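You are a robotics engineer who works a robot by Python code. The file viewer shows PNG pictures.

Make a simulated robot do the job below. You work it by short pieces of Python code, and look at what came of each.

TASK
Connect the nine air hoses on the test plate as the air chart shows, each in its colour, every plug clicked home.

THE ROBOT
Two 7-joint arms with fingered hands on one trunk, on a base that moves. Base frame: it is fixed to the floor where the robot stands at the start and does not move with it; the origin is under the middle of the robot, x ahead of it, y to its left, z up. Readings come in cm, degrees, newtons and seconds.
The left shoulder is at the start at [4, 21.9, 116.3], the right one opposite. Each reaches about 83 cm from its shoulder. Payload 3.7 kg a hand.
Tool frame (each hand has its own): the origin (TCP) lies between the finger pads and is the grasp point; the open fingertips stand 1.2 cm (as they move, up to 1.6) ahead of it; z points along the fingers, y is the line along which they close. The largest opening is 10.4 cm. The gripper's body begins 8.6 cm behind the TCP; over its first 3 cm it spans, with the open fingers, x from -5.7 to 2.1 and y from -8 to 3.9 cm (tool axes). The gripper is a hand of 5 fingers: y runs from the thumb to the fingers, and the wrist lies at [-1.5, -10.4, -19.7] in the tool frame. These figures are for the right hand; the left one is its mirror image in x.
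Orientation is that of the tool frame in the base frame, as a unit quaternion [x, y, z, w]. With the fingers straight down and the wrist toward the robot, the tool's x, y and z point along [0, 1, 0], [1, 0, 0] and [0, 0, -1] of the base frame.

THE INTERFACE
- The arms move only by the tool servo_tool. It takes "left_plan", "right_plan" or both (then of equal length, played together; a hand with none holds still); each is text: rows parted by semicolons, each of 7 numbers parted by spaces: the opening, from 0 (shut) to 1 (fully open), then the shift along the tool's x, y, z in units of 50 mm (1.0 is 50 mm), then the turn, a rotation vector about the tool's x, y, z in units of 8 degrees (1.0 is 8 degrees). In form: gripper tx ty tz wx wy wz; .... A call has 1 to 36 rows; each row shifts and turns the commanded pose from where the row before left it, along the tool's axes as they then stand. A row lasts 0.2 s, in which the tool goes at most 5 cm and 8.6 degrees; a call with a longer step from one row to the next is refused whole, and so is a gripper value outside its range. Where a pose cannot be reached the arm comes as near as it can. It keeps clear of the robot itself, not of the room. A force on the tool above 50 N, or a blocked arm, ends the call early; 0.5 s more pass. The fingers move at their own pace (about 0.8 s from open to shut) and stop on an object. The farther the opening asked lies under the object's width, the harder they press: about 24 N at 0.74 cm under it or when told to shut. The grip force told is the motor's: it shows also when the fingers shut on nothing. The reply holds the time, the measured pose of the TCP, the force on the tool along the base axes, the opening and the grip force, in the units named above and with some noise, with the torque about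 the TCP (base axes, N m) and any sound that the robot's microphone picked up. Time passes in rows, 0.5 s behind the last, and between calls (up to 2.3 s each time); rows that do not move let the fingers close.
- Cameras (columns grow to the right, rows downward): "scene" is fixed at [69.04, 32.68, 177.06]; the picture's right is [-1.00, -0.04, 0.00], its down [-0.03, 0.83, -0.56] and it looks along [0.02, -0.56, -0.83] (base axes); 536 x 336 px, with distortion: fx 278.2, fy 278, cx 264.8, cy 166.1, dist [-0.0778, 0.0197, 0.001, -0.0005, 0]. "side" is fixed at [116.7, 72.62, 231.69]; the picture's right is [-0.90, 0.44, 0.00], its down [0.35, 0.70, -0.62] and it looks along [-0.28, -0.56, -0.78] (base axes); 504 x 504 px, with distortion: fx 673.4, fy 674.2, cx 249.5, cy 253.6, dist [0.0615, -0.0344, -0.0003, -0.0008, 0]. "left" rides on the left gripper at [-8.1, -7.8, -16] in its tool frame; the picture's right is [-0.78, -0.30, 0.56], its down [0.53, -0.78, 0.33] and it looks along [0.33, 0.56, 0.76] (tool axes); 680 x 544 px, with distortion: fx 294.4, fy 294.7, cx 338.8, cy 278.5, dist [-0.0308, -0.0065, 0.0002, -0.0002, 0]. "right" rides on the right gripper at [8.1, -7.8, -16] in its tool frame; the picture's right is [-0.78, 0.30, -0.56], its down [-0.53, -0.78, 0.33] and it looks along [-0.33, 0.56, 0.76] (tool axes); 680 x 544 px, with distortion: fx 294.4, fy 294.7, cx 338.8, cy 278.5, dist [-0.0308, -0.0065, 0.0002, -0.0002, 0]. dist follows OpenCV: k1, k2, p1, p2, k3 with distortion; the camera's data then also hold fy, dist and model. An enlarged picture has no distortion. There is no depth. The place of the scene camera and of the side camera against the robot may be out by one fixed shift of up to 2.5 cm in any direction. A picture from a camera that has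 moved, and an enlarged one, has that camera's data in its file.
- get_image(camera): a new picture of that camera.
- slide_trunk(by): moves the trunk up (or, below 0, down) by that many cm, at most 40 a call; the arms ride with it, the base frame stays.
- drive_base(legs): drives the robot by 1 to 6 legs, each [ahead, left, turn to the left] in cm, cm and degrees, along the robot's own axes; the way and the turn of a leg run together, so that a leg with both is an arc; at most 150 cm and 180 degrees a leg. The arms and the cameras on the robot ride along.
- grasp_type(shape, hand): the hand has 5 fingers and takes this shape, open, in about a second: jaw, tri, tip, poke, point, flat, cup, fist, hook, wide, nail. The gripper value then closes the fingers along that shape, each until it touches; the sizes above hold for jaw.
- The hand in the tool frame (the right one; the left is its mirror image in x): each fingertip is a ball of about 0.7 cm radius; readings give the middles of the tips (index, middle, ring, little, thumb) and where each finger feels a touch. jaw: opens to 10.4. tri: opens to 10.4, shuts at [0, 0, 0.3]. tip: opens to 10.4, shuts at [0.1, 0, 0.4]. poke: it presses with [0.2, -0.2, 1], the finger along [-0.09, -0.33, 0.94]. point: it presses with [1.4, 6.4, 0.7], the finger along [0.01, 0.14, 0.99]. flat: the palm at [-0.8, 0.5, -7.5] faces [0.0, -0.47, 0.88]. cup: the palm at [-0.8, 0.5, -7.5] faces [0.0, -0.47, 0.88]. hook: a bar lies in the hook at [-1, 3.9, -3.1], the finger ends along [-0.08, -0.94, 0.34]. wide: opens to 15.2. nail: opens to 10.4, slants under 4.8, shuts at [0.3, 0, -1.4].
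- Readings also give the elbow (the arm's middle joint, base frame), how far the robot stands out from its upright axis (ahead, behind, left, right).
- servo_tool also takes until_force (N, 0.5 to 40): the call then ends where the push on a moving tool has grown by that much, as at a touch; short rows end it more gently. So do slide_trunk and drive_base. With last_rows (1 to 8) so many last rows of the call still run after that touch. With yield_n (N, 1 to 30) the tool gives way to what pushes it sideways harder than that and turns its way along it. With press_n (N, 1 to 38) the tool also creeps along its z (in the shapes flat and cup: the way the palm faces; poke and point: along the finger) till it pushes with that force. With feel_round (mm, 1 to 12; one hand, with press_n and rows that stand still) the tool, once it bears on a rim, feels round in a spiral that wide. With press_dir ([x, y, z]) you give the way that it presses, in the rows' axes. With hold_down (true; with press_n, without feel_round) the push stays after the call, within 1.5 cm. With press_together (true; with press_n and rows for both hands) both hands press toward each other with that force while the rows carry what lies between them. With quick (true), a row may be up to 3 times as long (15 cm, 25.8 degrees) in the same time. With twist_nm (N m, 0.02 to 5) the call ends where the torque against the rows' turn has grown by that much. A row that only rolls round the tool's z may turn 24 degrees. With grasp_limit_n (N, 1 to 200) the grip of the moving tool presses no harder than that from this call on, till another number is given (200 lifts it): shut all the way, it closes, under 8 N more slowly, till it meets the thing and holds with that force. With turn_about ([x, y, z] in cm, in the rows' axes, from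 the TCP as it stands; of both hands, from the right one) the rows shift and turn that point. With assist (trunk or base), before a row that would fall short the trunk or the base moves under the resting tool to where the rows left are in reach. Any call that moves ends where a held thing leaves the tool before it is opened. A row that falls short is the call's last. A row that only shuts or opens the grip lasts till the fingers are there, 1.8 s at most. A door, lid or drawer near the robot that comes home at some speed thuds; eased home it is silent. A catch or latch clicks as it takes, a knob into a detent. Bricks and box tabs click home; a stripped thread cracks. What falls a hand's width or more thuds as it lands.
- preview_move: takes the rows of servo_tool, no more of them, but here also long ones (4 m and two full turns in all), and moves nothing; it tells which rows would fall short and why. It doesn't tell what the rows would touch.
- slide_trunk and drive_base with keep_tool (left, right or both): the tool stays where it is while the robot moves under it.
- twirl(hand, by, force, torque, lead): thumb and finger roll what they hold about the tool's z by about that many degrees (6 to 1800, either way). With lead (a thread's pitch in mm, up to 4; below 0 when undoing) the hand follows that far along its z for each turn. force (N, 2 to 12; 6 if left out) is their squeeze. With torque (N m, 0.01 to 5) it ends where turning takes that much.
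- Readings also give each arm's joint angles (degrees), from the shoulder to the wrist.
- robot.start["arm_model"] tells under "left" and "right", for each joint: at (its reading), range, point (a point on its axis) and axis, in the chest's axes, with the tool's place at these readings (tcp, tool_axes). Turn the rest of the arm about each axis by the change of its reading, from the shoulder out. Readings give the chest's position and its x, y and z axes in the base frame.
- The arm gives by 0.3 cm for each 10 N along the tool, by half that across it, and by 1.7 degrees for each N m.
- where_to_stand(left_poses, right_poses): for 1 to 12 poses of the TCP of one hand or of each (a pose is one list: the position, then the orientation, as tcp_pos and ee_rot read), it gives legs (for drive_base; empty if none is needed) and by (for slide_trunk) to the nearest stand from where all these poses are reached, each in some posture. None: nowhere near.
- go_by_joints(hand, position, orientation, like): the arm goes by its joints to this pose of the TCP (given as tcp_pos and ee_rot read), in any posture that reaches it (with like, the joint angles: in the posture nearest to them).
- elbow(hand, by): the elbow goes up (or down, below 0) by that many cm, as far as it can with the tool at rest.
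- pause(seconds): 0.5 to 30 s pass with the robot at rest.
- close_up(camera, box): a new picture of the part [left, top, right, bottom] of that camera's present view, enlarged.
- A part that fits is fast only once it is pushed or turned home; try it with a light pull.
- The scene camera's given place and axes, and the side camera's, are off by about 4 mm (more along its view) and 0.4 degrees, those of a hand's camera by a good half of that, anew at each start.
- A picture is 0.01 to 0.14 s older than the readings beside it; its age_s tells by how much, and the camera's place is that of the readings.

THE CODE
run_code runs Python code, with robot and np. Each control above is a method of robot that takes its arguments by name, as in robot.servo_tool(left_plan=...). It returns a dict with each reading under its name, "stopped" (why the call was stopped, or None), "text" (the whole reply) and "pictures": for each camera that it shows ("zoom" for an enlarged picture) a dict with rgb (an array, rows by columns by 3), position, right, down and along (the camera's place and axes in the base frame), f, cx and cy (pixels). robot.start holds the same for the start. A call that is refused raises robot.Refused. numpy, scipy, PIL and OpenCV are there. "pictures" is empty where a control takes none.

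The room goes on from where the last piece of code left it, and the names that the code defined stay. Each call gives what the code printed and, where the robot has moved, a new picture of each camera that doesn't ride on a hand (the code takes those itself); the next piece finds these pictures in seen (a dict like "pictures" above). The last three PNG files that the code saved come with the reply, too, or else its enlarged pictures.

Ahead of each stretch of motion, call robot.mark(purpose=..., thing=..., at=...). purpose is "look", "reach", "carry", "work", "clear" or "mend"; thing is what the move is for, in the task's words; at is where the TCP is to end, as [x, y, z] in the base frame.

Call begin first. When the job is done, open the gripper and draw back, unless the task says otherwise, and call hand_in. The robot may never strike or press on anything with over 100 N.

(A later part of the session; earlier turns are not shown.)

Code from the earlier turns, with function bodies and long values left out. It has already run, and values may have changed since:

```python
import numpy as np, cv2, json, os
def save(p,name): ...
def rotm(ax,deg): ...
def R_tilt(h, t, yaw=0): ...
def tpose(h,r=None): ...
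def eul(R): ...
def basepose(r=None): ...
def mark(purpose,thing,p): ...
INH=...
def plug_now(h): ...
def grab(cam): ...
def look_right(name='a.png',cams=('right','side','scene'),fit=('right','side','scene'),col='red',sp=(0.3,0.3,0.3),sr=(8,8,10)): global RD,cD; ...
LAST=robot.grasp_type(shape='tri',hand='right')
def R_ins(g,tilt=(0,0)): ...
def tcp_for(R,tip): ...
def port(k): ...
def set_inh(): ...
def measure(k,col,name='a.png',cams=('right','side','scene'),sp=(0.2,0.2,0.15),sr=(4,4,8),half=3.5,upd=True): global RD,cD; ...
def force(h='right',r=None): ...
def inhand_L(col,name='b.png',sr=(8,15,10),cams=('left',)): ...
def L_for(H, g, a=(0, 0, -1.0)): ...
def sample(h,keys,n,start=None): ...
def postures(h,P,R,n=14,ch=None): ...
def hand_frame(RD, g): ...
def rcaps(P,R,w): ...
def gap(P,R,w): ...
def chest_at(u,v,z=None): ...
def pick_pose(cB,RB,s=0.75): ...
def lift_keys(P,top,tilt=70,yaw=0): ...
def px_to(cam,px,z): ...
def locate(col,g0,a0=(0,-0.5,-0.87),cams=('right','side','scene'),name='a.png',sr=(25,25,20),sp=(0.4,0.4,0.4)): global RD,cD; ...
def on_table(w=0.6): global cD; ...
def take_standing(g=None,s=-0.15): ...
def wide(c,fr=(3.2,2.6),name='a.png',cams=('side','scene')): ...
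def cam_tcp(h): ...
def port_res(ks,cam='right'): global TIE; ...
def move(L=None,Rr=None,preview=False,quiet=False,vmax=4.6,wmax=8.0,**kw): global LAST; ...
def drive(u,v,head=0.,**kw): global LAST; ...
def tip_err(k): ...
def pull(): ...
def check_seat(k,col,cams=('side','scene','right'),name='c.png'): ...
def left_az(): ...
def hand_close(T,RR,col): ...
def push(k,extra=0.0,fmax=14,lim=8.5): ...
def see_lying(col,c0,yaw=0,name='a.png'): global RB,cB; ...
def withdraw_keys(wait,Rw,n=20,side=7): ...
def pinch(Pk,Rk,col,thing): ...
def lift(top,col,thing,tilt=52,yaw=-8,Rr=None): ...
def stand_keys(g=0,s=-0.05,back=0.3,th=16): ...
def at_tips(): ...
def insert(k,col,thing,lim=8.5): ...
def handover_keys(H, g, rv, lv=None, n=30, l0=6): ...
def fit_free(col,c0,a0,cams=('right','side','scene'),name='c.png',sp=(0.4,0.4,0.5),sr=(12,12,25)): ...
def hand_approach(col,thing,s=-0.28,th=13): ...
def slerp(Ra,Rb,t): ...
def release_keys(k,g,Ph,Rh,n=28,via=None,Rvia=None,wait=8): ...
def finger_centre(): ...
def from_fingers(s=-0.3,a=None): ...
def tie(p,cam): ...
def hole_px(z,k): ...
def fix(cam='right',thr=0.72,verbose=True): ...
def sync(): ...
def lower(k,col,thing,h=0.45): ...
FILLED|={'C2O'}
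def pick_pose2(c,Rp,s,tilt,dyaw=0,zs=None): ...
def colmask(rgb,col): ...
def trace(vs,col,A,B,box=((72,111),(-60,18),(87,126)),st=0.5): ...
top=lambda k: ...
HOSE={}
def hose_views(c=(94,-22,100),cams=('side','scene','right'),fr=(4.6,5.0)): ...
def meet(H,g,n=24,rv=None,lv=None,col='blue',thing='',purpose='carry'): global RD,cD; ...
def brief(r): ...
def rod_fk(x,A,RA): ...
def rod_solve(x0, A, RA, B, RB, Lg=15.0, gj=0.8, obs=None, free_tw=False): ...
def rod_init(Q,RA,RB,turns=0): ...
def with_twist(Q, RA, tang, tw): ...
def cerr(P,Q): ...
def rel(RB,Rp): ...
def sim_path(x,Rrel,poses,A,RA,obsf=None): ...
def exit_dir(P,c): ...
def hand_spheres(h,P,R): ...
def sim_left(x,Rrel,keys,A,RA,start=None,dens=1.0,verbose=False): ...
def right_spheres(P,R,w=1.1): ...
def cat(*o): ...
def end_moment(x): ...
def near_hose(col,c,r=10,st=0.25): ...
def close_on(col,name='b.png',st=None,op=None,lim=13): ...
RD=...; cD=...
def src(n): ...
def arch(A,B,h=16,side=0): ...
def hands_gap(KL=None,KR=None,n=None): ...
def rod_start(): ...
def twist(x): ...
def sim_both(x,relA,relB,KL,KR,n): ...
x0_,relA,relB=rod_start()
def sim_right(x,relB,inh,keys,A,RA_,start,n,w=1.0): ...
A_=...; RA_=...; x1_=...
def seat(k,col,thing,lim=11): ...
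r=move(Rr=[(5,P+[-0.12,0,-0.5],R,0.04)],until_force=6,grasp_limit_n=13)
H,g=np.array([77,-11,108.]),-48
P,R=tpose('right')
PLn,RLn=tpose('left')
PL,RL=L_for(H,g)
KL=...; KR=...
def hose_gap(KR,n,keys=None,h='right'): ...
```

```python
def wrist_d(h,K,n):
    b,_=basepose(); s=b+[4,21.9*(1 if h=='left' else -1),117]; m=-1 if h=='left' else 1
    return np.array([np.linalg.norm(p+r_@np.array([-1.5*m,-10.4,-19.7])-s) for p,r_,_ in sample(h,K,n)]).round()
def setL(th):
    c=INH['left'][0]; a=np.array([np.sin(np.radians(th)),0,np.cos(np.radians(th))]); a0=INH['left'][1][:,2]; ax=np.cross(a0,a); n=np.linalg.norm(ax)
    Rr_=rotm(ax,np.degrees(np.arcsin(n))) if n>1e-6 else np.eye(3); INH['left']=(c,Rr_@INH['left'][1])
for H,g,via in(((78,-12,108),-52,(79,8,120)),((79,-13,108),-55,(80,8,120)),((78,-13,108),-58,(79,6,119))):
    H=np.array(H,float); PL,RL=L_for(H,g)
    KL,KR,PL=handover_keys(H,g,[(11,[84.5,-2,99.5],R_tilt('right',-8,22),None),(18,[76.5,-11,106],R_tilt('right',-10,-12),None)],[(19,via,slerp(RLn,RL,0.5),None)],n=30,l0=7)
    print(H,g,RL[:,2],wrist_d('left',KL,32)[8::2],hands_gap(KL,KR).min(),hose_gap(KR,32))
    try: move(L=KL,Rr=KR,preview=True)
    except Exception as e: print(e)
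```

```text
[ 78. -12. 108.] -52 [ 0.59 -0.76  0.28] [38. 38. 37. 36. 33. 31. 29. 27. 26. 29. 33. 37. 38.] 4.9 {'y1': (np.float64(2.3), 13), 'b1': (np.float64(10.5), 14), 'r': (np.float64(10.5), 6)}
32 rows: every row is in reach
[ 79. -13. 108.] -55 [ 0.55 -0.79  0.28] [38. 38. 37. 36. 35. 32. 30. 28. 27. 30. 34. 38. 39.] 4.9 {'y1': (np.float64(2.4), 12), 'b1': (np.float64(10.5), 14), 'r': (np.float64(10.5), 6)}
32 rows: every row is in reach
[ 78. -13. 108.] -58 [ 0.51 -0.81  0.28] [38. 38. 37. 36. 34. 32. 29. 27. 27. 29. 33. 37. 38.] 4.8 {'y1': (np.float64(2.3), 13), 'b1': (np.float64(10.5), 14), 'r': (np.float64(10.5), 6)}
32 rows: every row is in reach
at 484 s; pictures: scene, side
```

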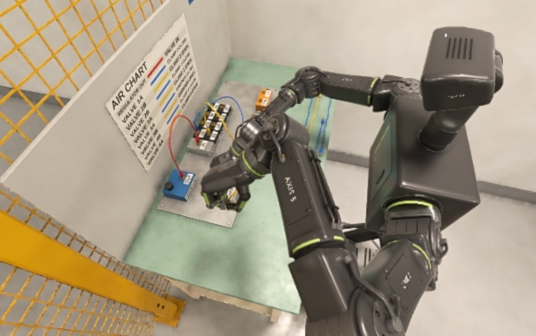

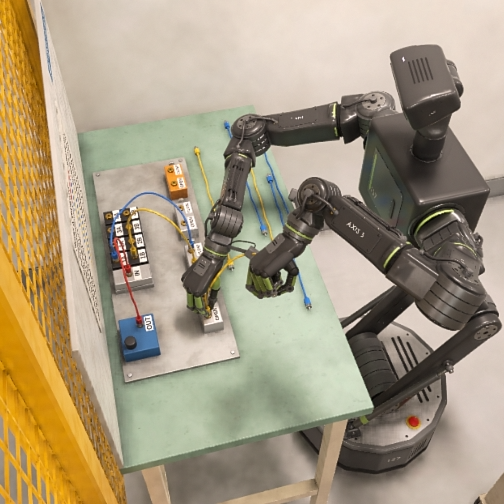

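```python
setL(100)
for H,g,via in(((78,-12,108),-52,(77.5,8,119)),):
    H=np.array(H,float); PL,RL=L_for(H,g)
    KL,KR,PL=handover_keys(H,g,[(11,[84.5,-2,99.5],R_tilt('right',-8,22),None),(18,[76.5,-11,106],R_tilt('right',-10,-12),None)],[(19,via,slerp(RLn,RL,0.5),None)],n=30,l0=7)
    x2,out,jump=sim_left(x1_,relB,KL,A_,RA_,dens=0.5,verbose=True)
    print('jump %.1f twist %.0f'%(jump,twist(x2)),out[-1][::2].round().astype(int).tolist(),exit_dir(out[-1],H))
    pr=sample('right',KR,16)[1:]
    print([round(float((np.linalg.norm(right_spheres(b[0],b[1],2.4)[0][:-3,None]-q[None],axis=2)-right_spheres(b[0],b[1],2.4)[1][:-3,None]).min()),1) for b,q in zip(pr,out)])
    print(wrist_d('left',KL,32)[8::2],hands_gap(KL,KR).min()); move(L=KL,Rr=KR,preview=True)
```

```text
[ 76.  24. 122.] [[-9, 0, -1], [-15, -1, -2], [-20, 1, -2], [-25, 4, 0]]
[ 76.  24. 122.] [[-9, 0, -1], [-15, -1, -2], [-20, 1, -2], [-25, 4, 0]]
[ 76.  24. 122.] [[-9, 0, -1], [-15, -1, -2], [-20, 1, -2], [-25, 4, 0]]
[ 76.  24. 122.] [[-9, 0, -1], [-15, -1, -2], [-20, 1, -2], [-25, 4, 0]]
[ 76.  22. 122.] [[-9, 0, -1], [-15, 0, -1], [-20, 1, -1], [-25, 4, 2]]
[ 76.  20. 121.] [[-9, 0, 0], [-15, 0, 0], [-20, 2, 2], [-23, 4, 6]]
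[ 77.  16. 121.] [[-9, 0, 0], [-14, 1, 2], [-19, 2, 6], [-20, 4, 11]]
[ 77.  13. 120.] [[-9, 0, 1], [-13, 1, 4], [-16, 2, 9], [-15, 3, 15]]
[ 77.  10. 119.] [[-8, 0, 1], [-12, 1, 6], [-12, 2, 12], [-9, 3, 17]]
[ 78.   6. 118.] [[-8, 0, 2], [-11, 1, 7], [-9, 2, 13], [-4, 3, 16]]
[ 78.   3. 117.] [[-8, 0, 2], [-9, 1, 8], [-6, 3, 13], [0, 4, 15]]
[ 78.  -2. 114.] [[-7, 1, 3], [-8, 2, 8], [-3, 4, 11], [3, 6, 11]]
[ 78.  -6. 112.] [[-7, 1, 2], [-7, 5, 7], [-2, 8, 9], [3, 9, 7]]
[ 79. -10. 110.] [[-8, 2, 2], [-8, 6, 5], [-4, 11, 6], [1, 13, 4]]
[ 79. -12. 108.] [[-8, 2, 1], [-9, 7, 4], [-6, 12, 4], [-2, 15, 1]]
[ 79. -13. 107.] [[-8, 2, 1], [-10, 7, 3], [-7, 12, 3], [-3, 15, 0]]
jump 4.4 twist 184 [[86, 4, 95], [87, 3, 101], [89, 0, 106], [91, -3, 110], [90, -7, 115], [85, -10, 117], [80, -12, 115], [78, -12, 110]] [(4, 0.5, 4.7), (8, 2.1, 7.2), (11, 4.6, 8.9), (15, 7.5, 9.4)]
[-0.8, -0.9, -0.9, -0.4, -0.5, -1.0, -1.1, -1.6, -0.4, -1.3, -1.0, -0.1, 0.1, -1.9, -1.2, -0.7]
[38. 37. 36. 35. 33. 30. 28. 26. 26. 28. 32. 35. 37.] 4.8
32 rows: every row is in reach
at 484 s; pictures: scene, side
```

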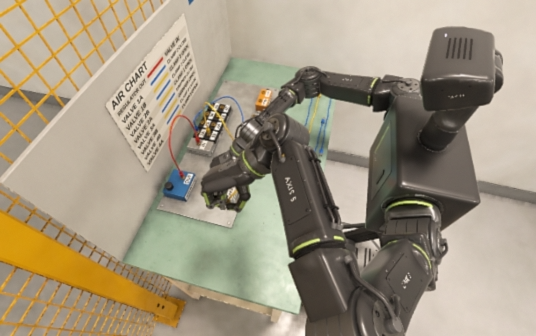

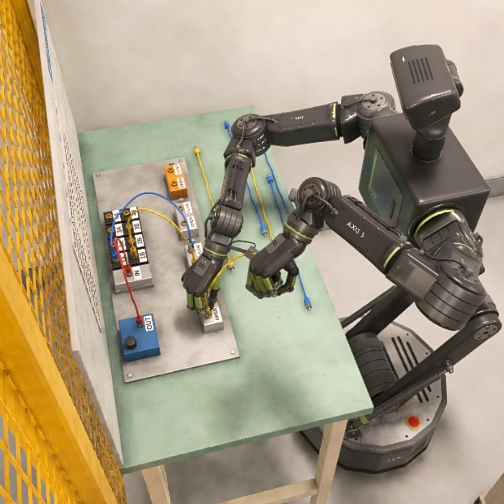

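```python
def loop_gap(KR,out,n):
    pr=sample('right',[(t*len(out)/n,p,r_,g_) for t,p,r_,g_ in KR],len(out))[1:]; o=[]
    for b,q in zip(pr,out):
        C,rad=right_spheres(b[0],b[1],2.4); q=np.vstack([q,(q[1:]+q[:-1])/2]); o.append(round(float((np.linalg.norm(C[:-3,None]-q[None],axis=2)-rad[:-3,None]).min()),1))
    return o
H,g=np.array([78,-12,108.]),-52; PL,RL=L_for(H,g)
KL,KR,PL=handover_keys(H,g,[(10,[84,-3,99],R_tilt('right',-10,22),None),(16,[76,-15,103],R_tilt('right',-12,0),None),(24,[72,-22,108],R_tilt('right',-13,-30),None)],[(21,(77.5,8,119),slerp(RLn,RL,0.5),None)],n=34,l0=9)
KL[-1]=(32,)+KL[-1][1:]; KL.append((34,PL,RL,None))
x2,out,jump=sim_left(x1_,relB,KL,A_,RA_,dens=0.5)
print(loop_gap(KR,out,34)); print(wrist_d('right',KR,34)[8::2],hands_gap(KL,KR).min(),hose_gap(KR,34),KR[-1][1]); move(L=KL,Rr=KR,preview=True)
```

```text
[-0.9, -0.5, 0.9, 1.9, 3.2, 5.3, 8.9, 12.3, 14.6, 16.8, 18.1, 17.7, 15.9, 12.2, 7.8, 5.4, 4.7]
[44. 42. 38. 33. 30. 28. 26. 26. 26. 27. 28. 30. 32. 32.] 5.9 {'y1': (np.float64(1.1), 11), 'b1': (np.float64(7.6), 13), 'r': (np.float64(10.5), 6)} [ 73.55 -15.36 112.15]
34 rows: every row is in reach
at 484 s; pictures: scene, side
```

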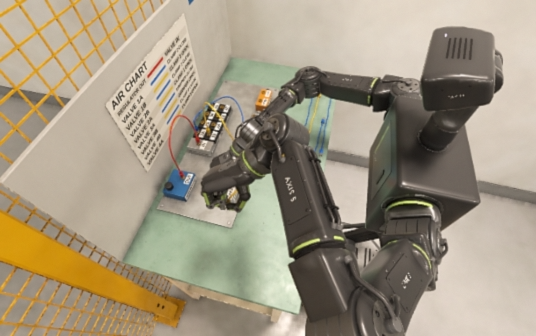

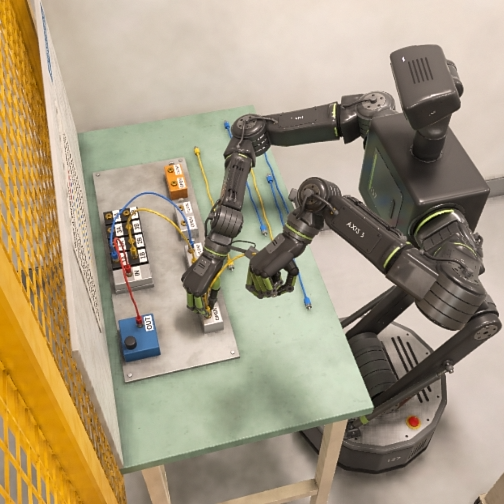

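```python
KL,KR,PL=handover_keys(H,g,[(10,[83.5,-2.6,99],R_tilt('right',-10,22),None),(16,[75.5,-13.5,103],R_tilt('right',-12,0),None),(24,[72.5,-19,108],R_tilt('right',-13,-30),None)],[(21,(77.5,8,119),slerp(RLn,RL,0.5),None)],n=34,l0=9)
KL[-1]=(32,)+KL[-1][1:]; KL.append((34,PL,RL,None))
def do_handover(KL,KR,PL,col,thing,c=(88,-10,104.)):
    global cD,RD
    if move(L=KL,Rr=KR,preview=True):
        mark('carry',thing,PL); move(L=KL,Rr=KR); fix(thr=0.6)
        inhand_L(col,name=None,sr=(8,25,10)); cD,RD=plug_now('left')
        look_right(name='a.png',cams=('left','right','side','scene'),fit=('right','side','scene','left'),col=col,sp=(0.3,0.3,0.3),sr=(10,10,15))
        save(grab('right'),'b.png'); wide(c,fr=(4.6,3.6),name='c.png'); return True
do_handover(KL,KR,PL,'yellow','yellow hose, second plug to the right hand')
```

```text
34 rows: every row is in reach
t=492.0 stopped=None
 l P[ 79.01 -13.07 107.16] e[-141.9  -80.  -179.9] F[ 0.2  0.2 -1.1] w=0.66 gf=24.4 q[ 37  10 -77 110 -53 -70 172]
 r P[ 73.16 -15.27 112.33] e[-49.   11.2   0.3] F[0.  0.  0.2] w=2.64 gf=0.0 q[ 112   36  -90  128   80 -111  138]
  | left_touch: [[-0.42, 0.6, -1.39], -, -, -, [-0.37, -0.83, -1.42]]
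  elbows [56. 24. 96.] [ 61. -40. 131.]
  off target {'left': array([ 0.26,  0.03, -0.01]), 'right': array([-0.39,  0.08,  0.18])}
fix right [ 0.   -0.01 -0.  ] raw-cam [ 0.04 -0.01 -0.01] {'C1C': (0.88, 0.0)}
scores [45.0, 44.8] edges 73 inliers 65
left in hand [-1.16  0.15 -1.11] theta 108.5 swivel -7.7 axis [-0.2   0.03 -0.98]
scores [161.3, 160.9] edges 332 inliers 286
plug [ 78.12 -11.9  108.26] [ 0.03 -0.08 -1.  ] in hand [5.06 0.73 5.14] [-0.22  0.08  0.97] tips in plug frame [array([-0.01, -5.32, -3.55]), array([ 0.41, -6.86, -3.23]), array([ 4.09, -5.09, -3.81])]
at 492 s; pictures: scene, side, a.png, b.png, c.png
```

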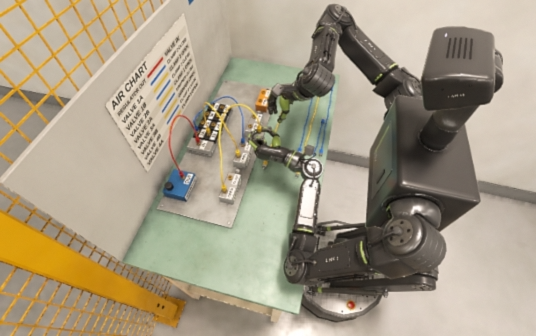

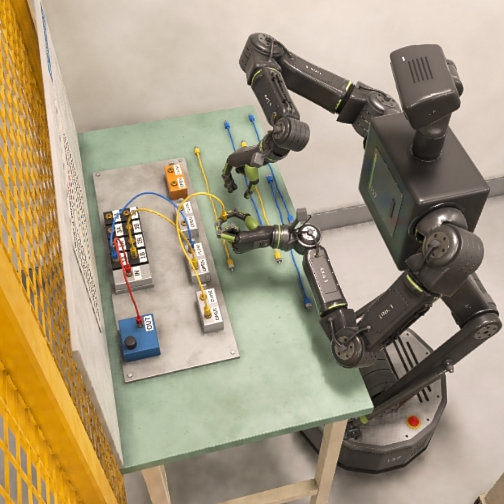

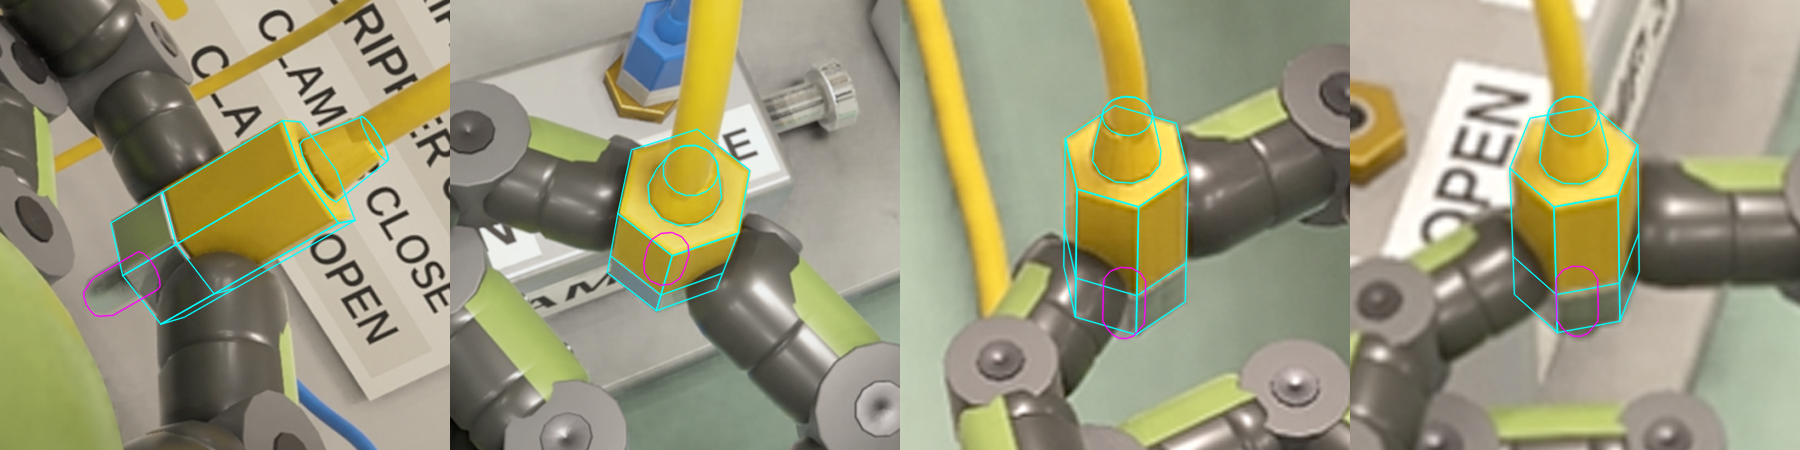

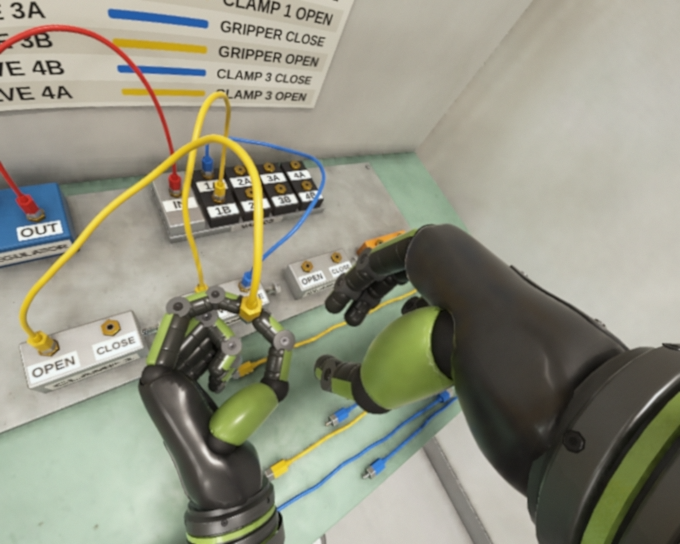

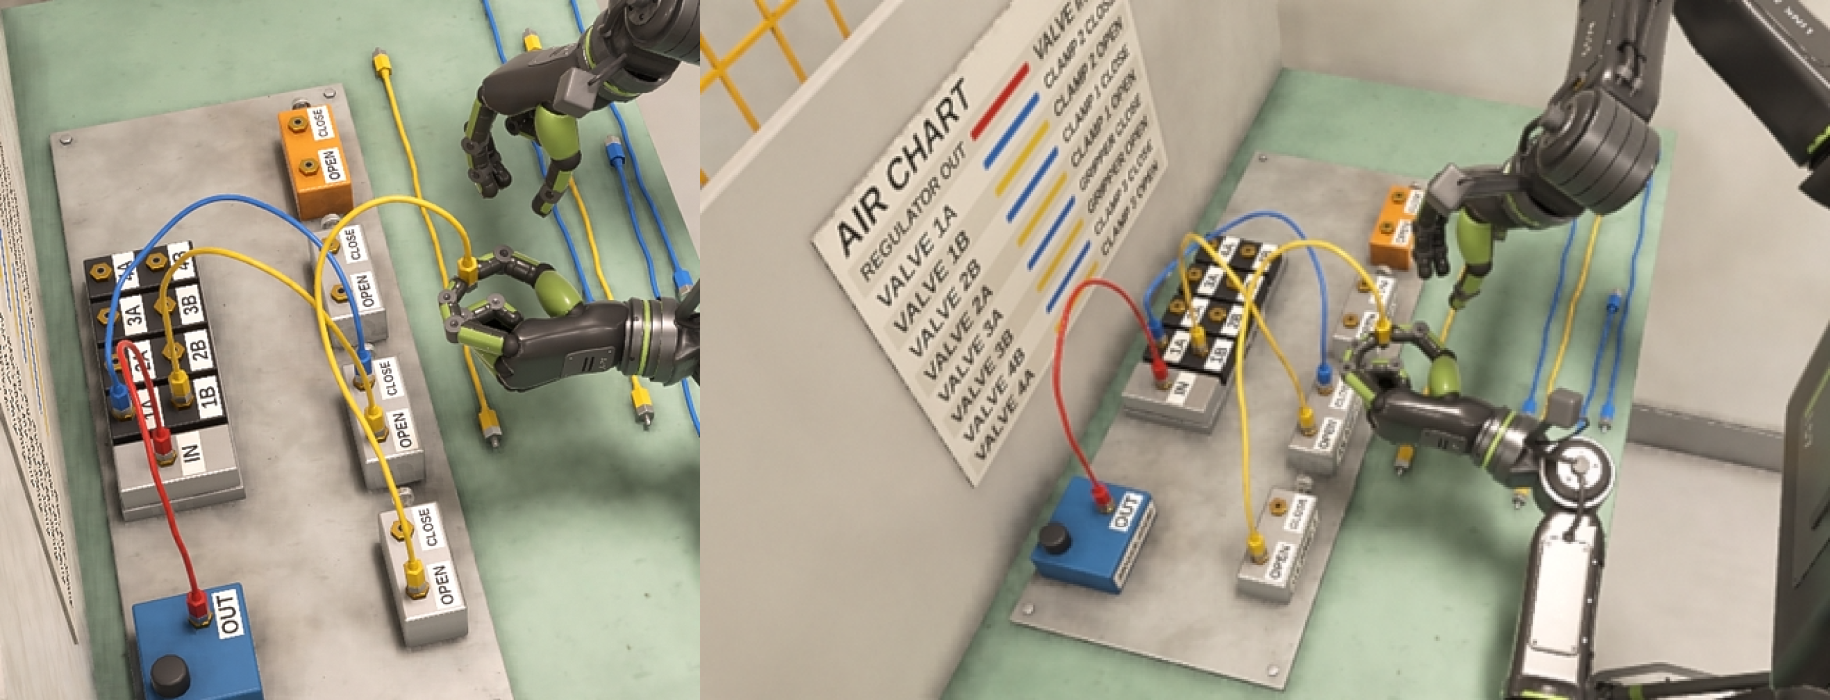

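```python
q,s=hand_approach('yellow','yellow hose plug for valve 2A'); print(force(),force('left'),LAST['right_touch'] if 'right_touch' in LAST else None)
```

```text
g -53.50152178047306 gap [0.51 1.25 1.02 0.29 0.62 0.68]
scores [58.1, 57.7] edges 159 inliers 140
plug [ 78.13 -11.87 108.23] [ 0.03 -0.02 -1.  ] in hand [-0.32 -0.15  0.53] [-0.19 -0.04  0.98] tips in plug frame [array([-2.22,  0.34, -0.34]), array([-1.55, -1.27, -0.14]), array([ 1.58,  0.85, -0.23])]
at tips [-0.29 -0.14] s -0.17 axis [-0.19 -0.04  0.98]
[1.63 0.04 0.2 ] [ 0.15  0.24 -0.2 ] None
at 495 s; pictures: scene, side, a.png
```

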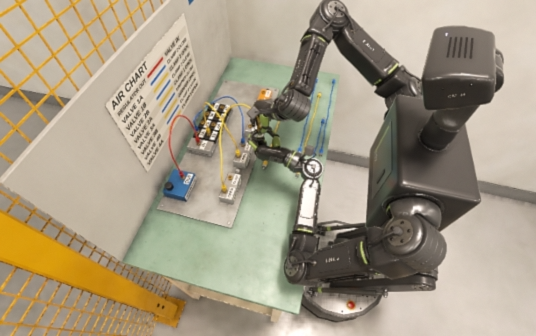

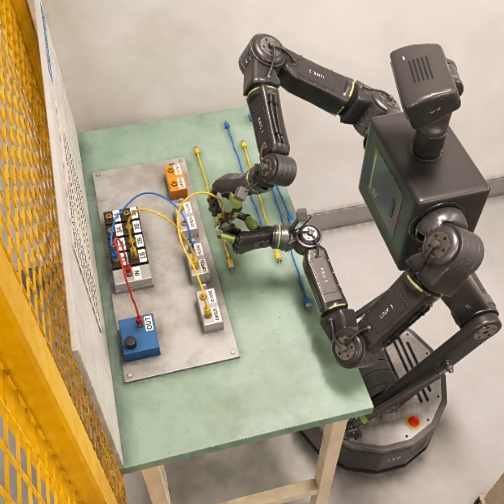

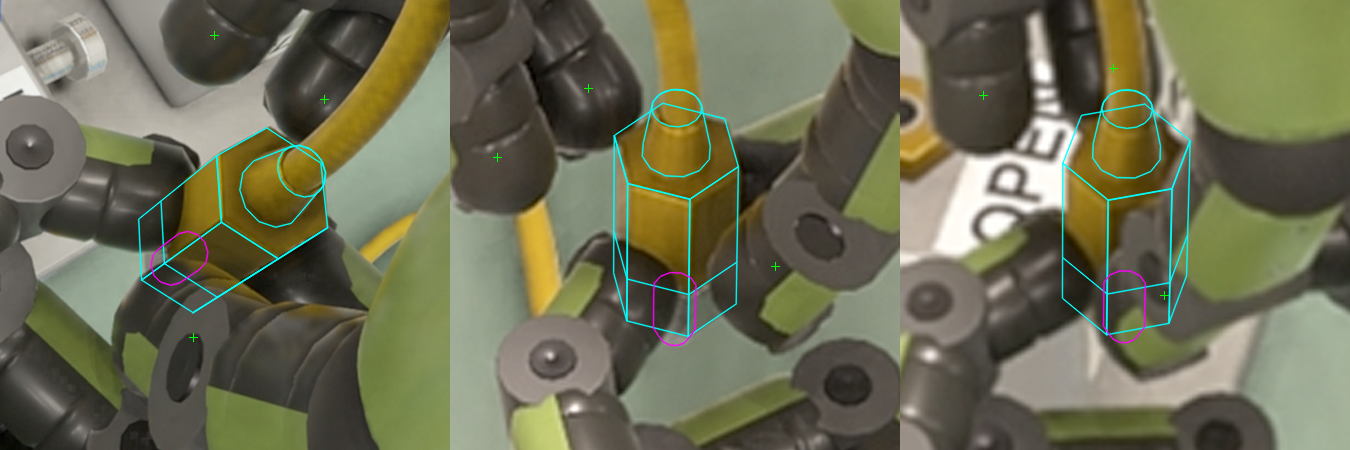

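```python
close_on('yellow',name='a.png',st=-0.3); set_inh(); save(grab('right'),'b.png')
```

```text
at tips [-0.29 -0.14] s -0.17 axis [-0.19 -0.04  0.98]
t=497.2 stopped=None
 l P[ 79.01 -13.02 107.17] e[-141.8  -80.  -179.8] F[-0.1  0.1  0.2] w=0.66 gf=23.5 q[ 37  10 -77 110 -53 -70 172]
 r P[ 77.88 -11.77 108.82] e[-52.6  11.7  -4.5] F[-0.1 -0.3 -0.1] w=0.68 gf=6.8 q[ 120   22 -110  117   78  -99  147]
  | left_touch: [[-0.3, 0.56, -1.48], -, -, -, [-0.25, -0.82, -1.37]]
  | right_touch: [[0.6, 0.69, 0.27], [-0.62, 0.7, 0.58], -, -, [0.02, -0.51, 0.25]]
  elbows [56. 24. 96.] [ 63. -33. 135.]
  off target {'right': array([-0.13,  0.  , -0.04])}
scores [36.7, 36.3] edges 117 inliers 98
plug [ 78.08 -11.98 108.11] [ 0.05  0.03 -1.  ] in hand [-0.1   0.28  0.72] [-0.14 -0.07  0.99] tips in plug frame [array([-0.7 ,  0.75, -0.52]), array([-0.45, -1.06, -0.23]), array([ 1.31,  0.58, -0.4 ])]
at tips [-0.05  0.31] s -0.36 axis [-0.14 -0.07  0.99]
[ 0.9   0.72  0.37 -0.91  1.08  0.42  0.06 -1.12  0.24]
at 497 s; pictures: scene, side, a.png, b.png
```

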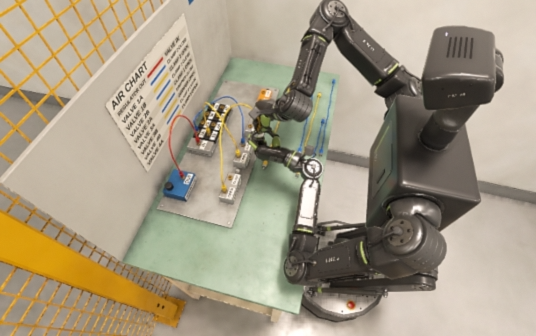

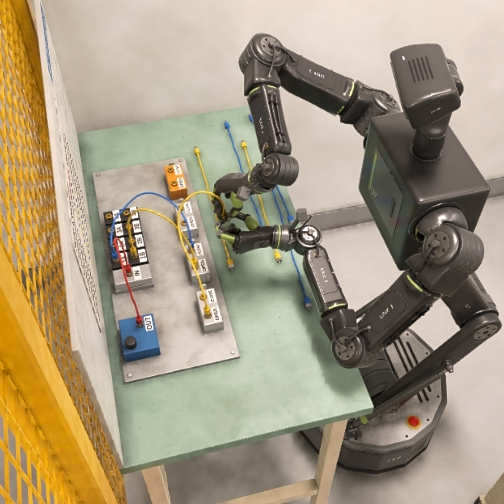

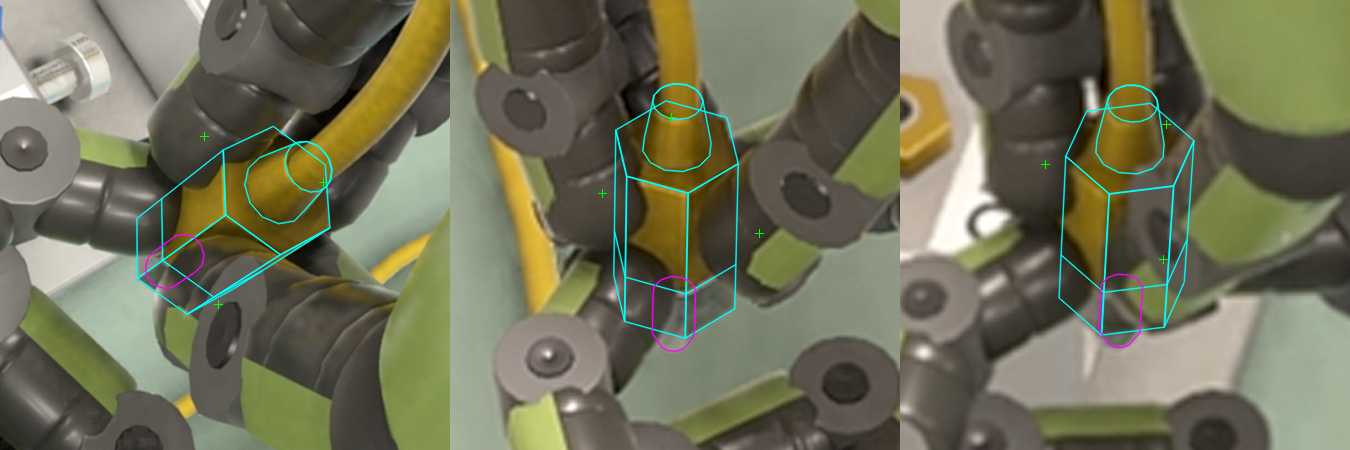

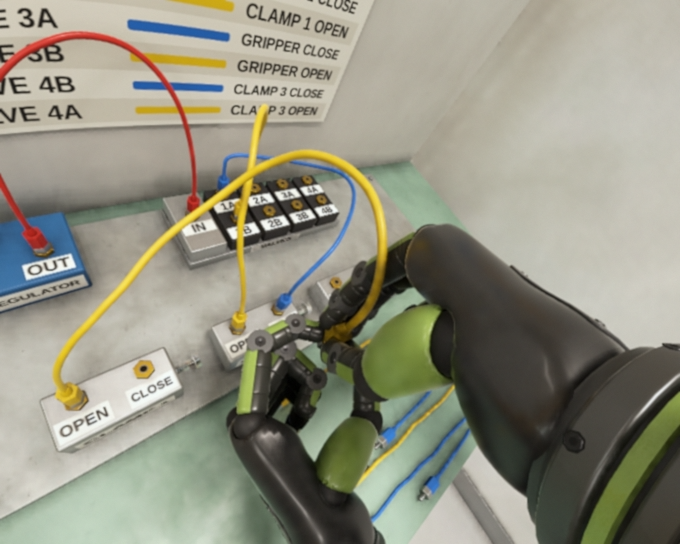

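```python
def release2(Ph,Rh,RK,n,op=0.03,wait=8,via=None):
    P,R=tpose('left'); z=R[:,2].copy(); z[2]=0; z/=np.linalg.norm(z)
    mid=(P-z*9+np.asarray(Ph))/2; mid[2]=max(P[2]-3,104,mid[2])
    KL=[(1,P,R,0.0),(3,P,R,0.26),(4,P,R,0.26),(7,P-z*3+[0,0,-0.7],R,None),(11,P-z*9+[0,0,-0.5],slerp(R,Rh,0.13),None),((11+n)/2,mid if via is None else via,slerp(R,Rh,0.62),None),(n,Ph,Rh,0.25)]
    P,R=tpose('right'); KR=[(1,P,R,op),(wait,P,R,None)]+RK
    return KL,KR
RK=[(15,[84,-17,114],R_ins(-35,(0.1,-0.15)),None),(22,[95,-22,114],R_ins(-15,(0.15,-0.35)),None),(32,[104.8,-26,104],R_ins(3,(0.03,-0.2)),None)]
KL,KR=release2([73,8,102],R_tilt('left',0,0),RK,32,via=[76,3,107])
print(hands_gap(KL,KR).min(),hose_gap(KR,32),wrist_d('left',KL,32)[::3])
C,rad=right_spheres(RK[-1][1],RK[-1][2],0.7); print('wall',111.5-(C[:,0]+rad).max())
move(L=KL,Rr=KR,preview=True)
```

```text
3.4 {'y1': (np.float64(5.4), 21), 'b1': (np.float64(5.0), 32), 'r': (np.float64(11.3), 28)} [37. 37. 36. 31. 25. 23. 24. 26. 27. 28. 29.]
wall 2.742375819199225
32 rows: every row is in reach
at 497 s; pictures: scene, side
```

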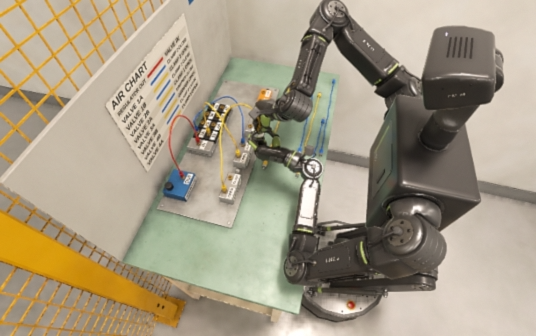

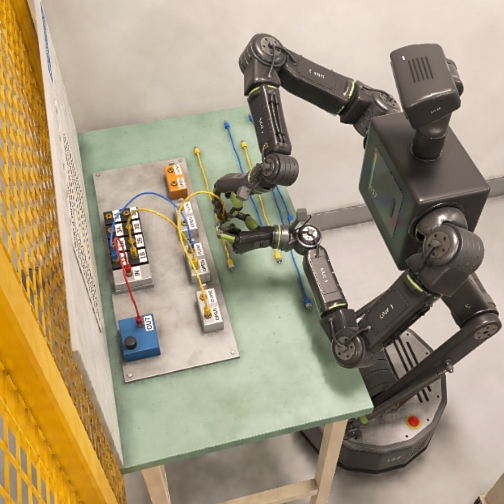

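```python
mark('carry','yellow hose plug for valve 2A',port('2A')+[0,0,5])
move(L=KL,Rr=KR,grasp_limit_n=10); fix(thr=0.6)
measure('2A','yellow',name='a.png',sr=(8,8,10)); save(grab('right'),'b.png'); wide([97,-15,102.],fr=(5.6,4.4),name='c.png')
```

```text
t=504.8 stopped=None
 l P[ 72.8    8.09 102.27] e[ 0.  -0.2 -0.4] F[ 0.3 -0.3 -0.1] w=2.70 gf=0.0 q[  75   37  -72  133   48 -104   85]
 r P[104.77 -26.2  104.05] e[ 3.5 -3.4 -5.1] F[-1.2 -0.3 -0.1] w=0.49 gf=5.6 q[ 101   28 -110   54   85  -46   28]
  | right_touch: [[0.52, 0.66, 0.26], [-0.48, 0.63, 0.53], -, -, [0.27, -0.58, 0.44]]
  elbows [ 62.  38. 115.] [ 64. -37. 126.]
  off target {'left': array([-0.2 ,  0.09,  0.27]), 'right': array([-0.03, -0.2 ,  0.05])}
fix right [-0.01  0.08 -0.04] raw-cam [-0.01  0.03  0.  ] {'2A': (0.88, 0.0), '2B': (0.83, 0.01), '3A': (0.83, 0.0), '3B': (0.83, 0.01), '4A': (0.9, 0.01), '4B': (0.86, 0.01)}
scores [64.2, 64.1] edges 128 inliers 109
axis [ 0.01 -0.2  -0.98] in hand [0.02 0.23 0.72] [-0.14 -0.09  0.99] tip-port [-0.74 -2.62  9.07]
at 505 s; pictures: scene, side, a.png, b.png, c.png
```

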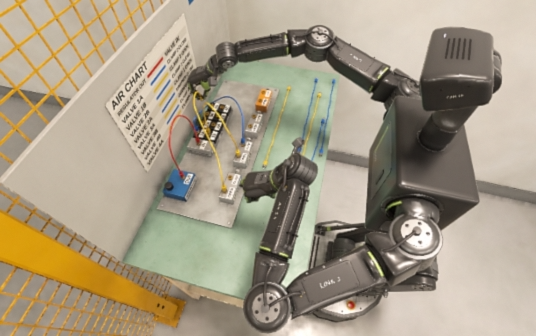

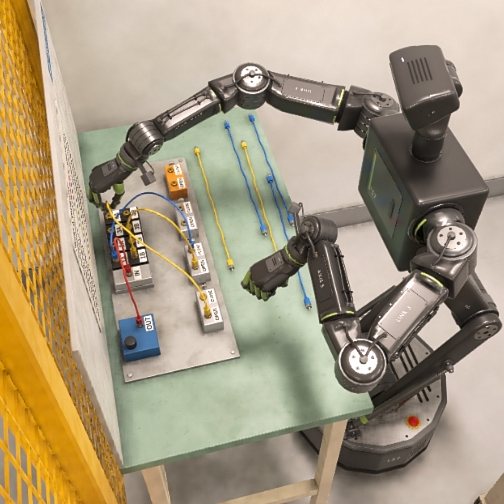

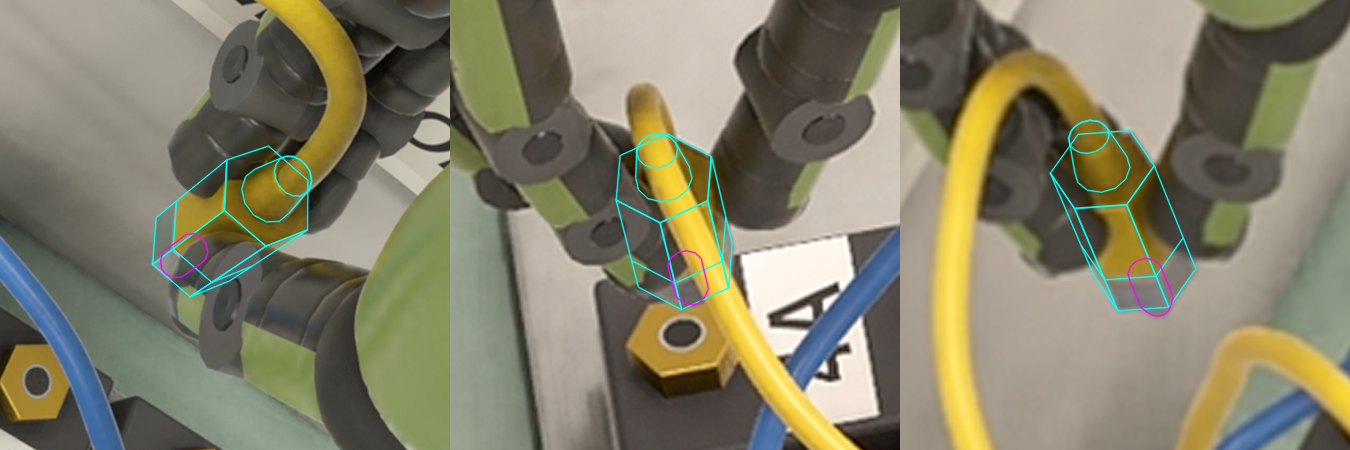

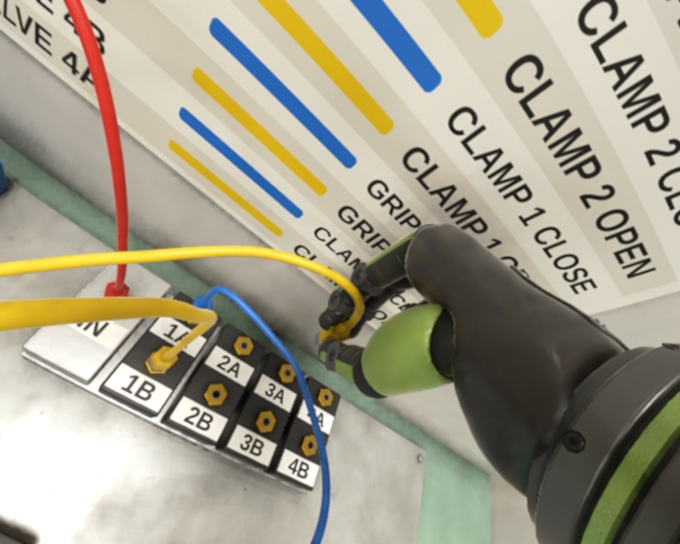

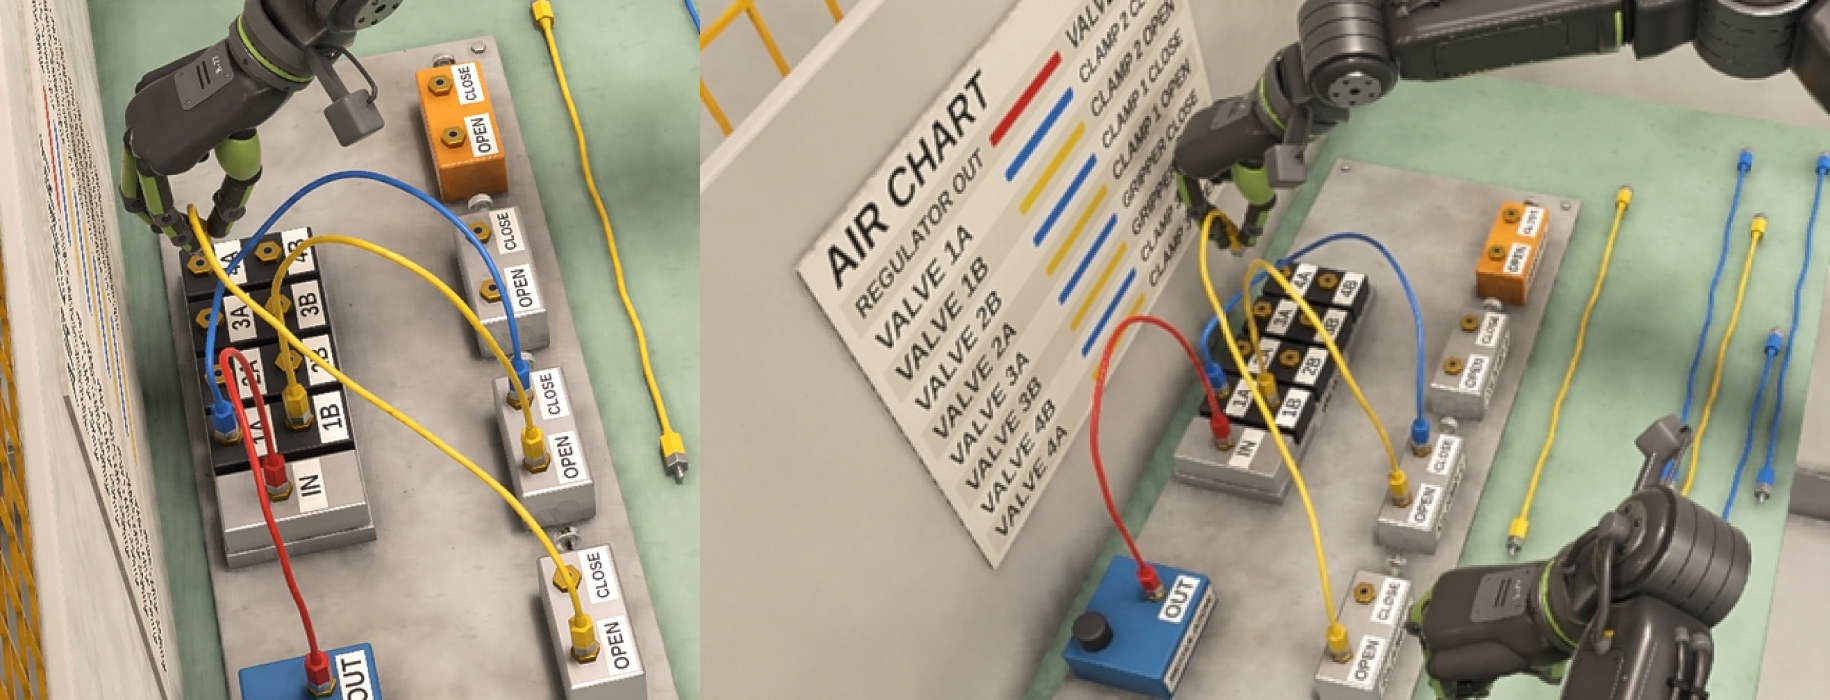

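```python
print(np.array(LAST['right_fingertips'])[[0,1,4]].ravel())
vs=hose_views(); Qb=trace(vs,'blue',top('1A'),top('C2C'),box=((80,111),(-40,-10),(92,112)),st=0.3); print(Qb[:20].round(1))
Qy=trace(vs,'yellow',top('1B'),top('C2O'))
```

```text
[ 0.9   0.72  0.37 -0.96  0.99  0.34 -0.03 -1.09  0.32]
blue len 39.8 [[106, -19, 95], [106, -20, 97], [105, -23, 98], [104, -26, 98], [102, -28, 100], [99, -29, 101], [96, -29, 103], [93, -28, 104], [91, -26, 103], [88, -24, 102], [87, -21, 100], [86, -19, 98], [86, -17, 95]]
[[105.8 -18.8  94.9]
 [106.  -18.9  95.7]
 [106.1 -19.1  96.4]
 [106.1 -19.5  96.9]
 [106.1 -20.2  97.2]
 [106.  -21.   97.4]
 [105.9 -21.8  97.5]
 [105.7 -22.6  97.6]
 [105.5 -23.4  97.7]
 [105.2 -24.2  97.7]
 [104.9 -24.9  97.8]
 [104.6 -25.6  98. ]
 [104.1 -26.1  98.3]
 [103.6 -26.6  98.6]
 [103.  -27.1  98.9]
 [102.4 -27.5  99.3]
 [101.7 -28.   99.6]
 [101.1 -28.4  99.9]
 [100.4 -28.8 100.3]
 [ 99.7 -29.1 100.6]]
yellow len 39.4 [[101, -19, 95], [101, -19, 99], [101, -19, 102], [100, -19, 105], [99, -18, 108], [97, -17, 111], [95, -15, 111], [92, -14, 109], [91, -13, 106], [89, -13, 103], [88, -12, 101], [87, -12, 98], [86, -11, 95]]
at 505 s; pictures: 2252_zoom.png, 2254_zoom.png
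```

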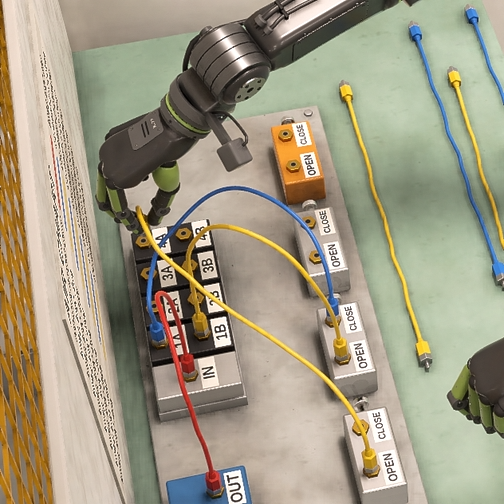

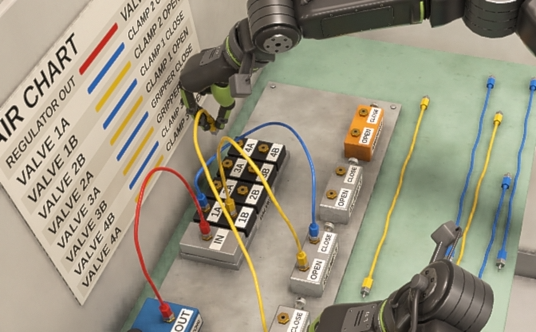

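```python
HOSE['b1']=Qb
Ri=R_ins(4); Tp=tcp_for(Ri,port('2A')+[0,0,1.4])
K=[(6,[106.3,-27.5,100.5],R_ins(4,(0,-0.1)),0.02),(11,[106.3,-27.3,Tp[2]+0.3],R_ins(4,(0,-0.03)),None),(18,Tp,Ri,None)]
for p,r_,g_ in sample('right',K,18)[::2]:
    C,rad=right_spheres(p,r_,0.6); d=np.linalg.norm(C[:,None]-Qb[None],axis=2)-rad[:,None]-0.3; i=np.unravel_index(d.argmin(),d.shape)
    print(p.round(1),'blue %.1f'%d.min(),i[0],(Qb[i[1]]-C[i[0]]).round(1),'wall %.1f'%(111.5-(C[:,0]+rad).max()))
if move(Rr=K,preview=True):
    move(Rr=K,until_force=5); fix(thr=0.6)
    measure('2A','yellow',name='a.png',sr=(6,6,10)); save(grab('right'),'b.png'); wide([100,-20,98.],fr=(9,7),name='c.png')
```

```text
[104.8 -26.1 104. ] blue 4.6 10 [-1.6 -1.8 -5.1] wall 2.9
[105.2 -26.5 103.4] blue 4.0 10 [-1.4 -1.  -4.8] wall 2.4
[105.9 -27.1 102. ] blue 3.0 10 [-2.1 -0.3 -3.4] wall 1.7
[106.3 -27.5 100.5] blue 1.9 10 [-1.9  0.6 -2.3] wall 1.2
[106.3 -27.5  98.7] blue 0.8 10 [-1.3  1.  -0.8] wall 1.2
[106.3 -27.4  97. ] blue 0.0 12 [-0.7  0.4 -0.9] wall 1.2
[106.3 -27.1  96.6] blue -0.4 12 [-0.7  0.2 -0.4] wall 1.3
[106.  -26.   96.5] blue -0.8 11 [-0.2 -0.2  0.2] wall 1.5
[105.7 -24.8  96.4] blue -0.1 10 [0.7 0.1 0.8] wall 1.9
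[105.5 -24.2  96.4] blue 0.2 10 [ 0.8 -0.5  0.8] wall 2.0
18 rows: every row is in reach
t=511.1 stopped=None
 l P[ 72.8    8.08 102.26] e[ 0.  -0.2 -0.4] F[0.9 0.9 0.5] w=2.70 gf=0.0 q[  75   37  -72  134   48 -104   85]
 r P[105.38 -24.17  96.46] e[ 5.1  7.9 -5. ] F[ 0.1 -0.6 -0.1] w=0.45 gf=3.7 q[  89   27 -103   46   94  -37   18]
  | right_touch: [[0.7, 0.63, 0.29], [-0.55, 0.61, 0.51], -, -, [0.09, -0.54, 0.37]]
  elbows [ 62.  38. 115.] [ 65. -36. 120.]
  off target {'right': array([-0.15, -0.  ,  0.08])}
fix right [ 0.08  0.21 -0.06] raw-cam [-0.05 -0.07 -0.02] {'2B': (0.82, 0.01), '4A': (0.89, 0.01), '4B': (0.87, 0.01)}
scores [47.8, 47.4] edges 132 inliers 110
axis [-0.02 -0.01 -1.  ] in hand [0.06 0.15 0.69] [-0.14 -0.11  0.98] tip-port [-0.22  0.21  1.46]
at 511 s; pictures: scene, side, a.png, b.png, c.png
```

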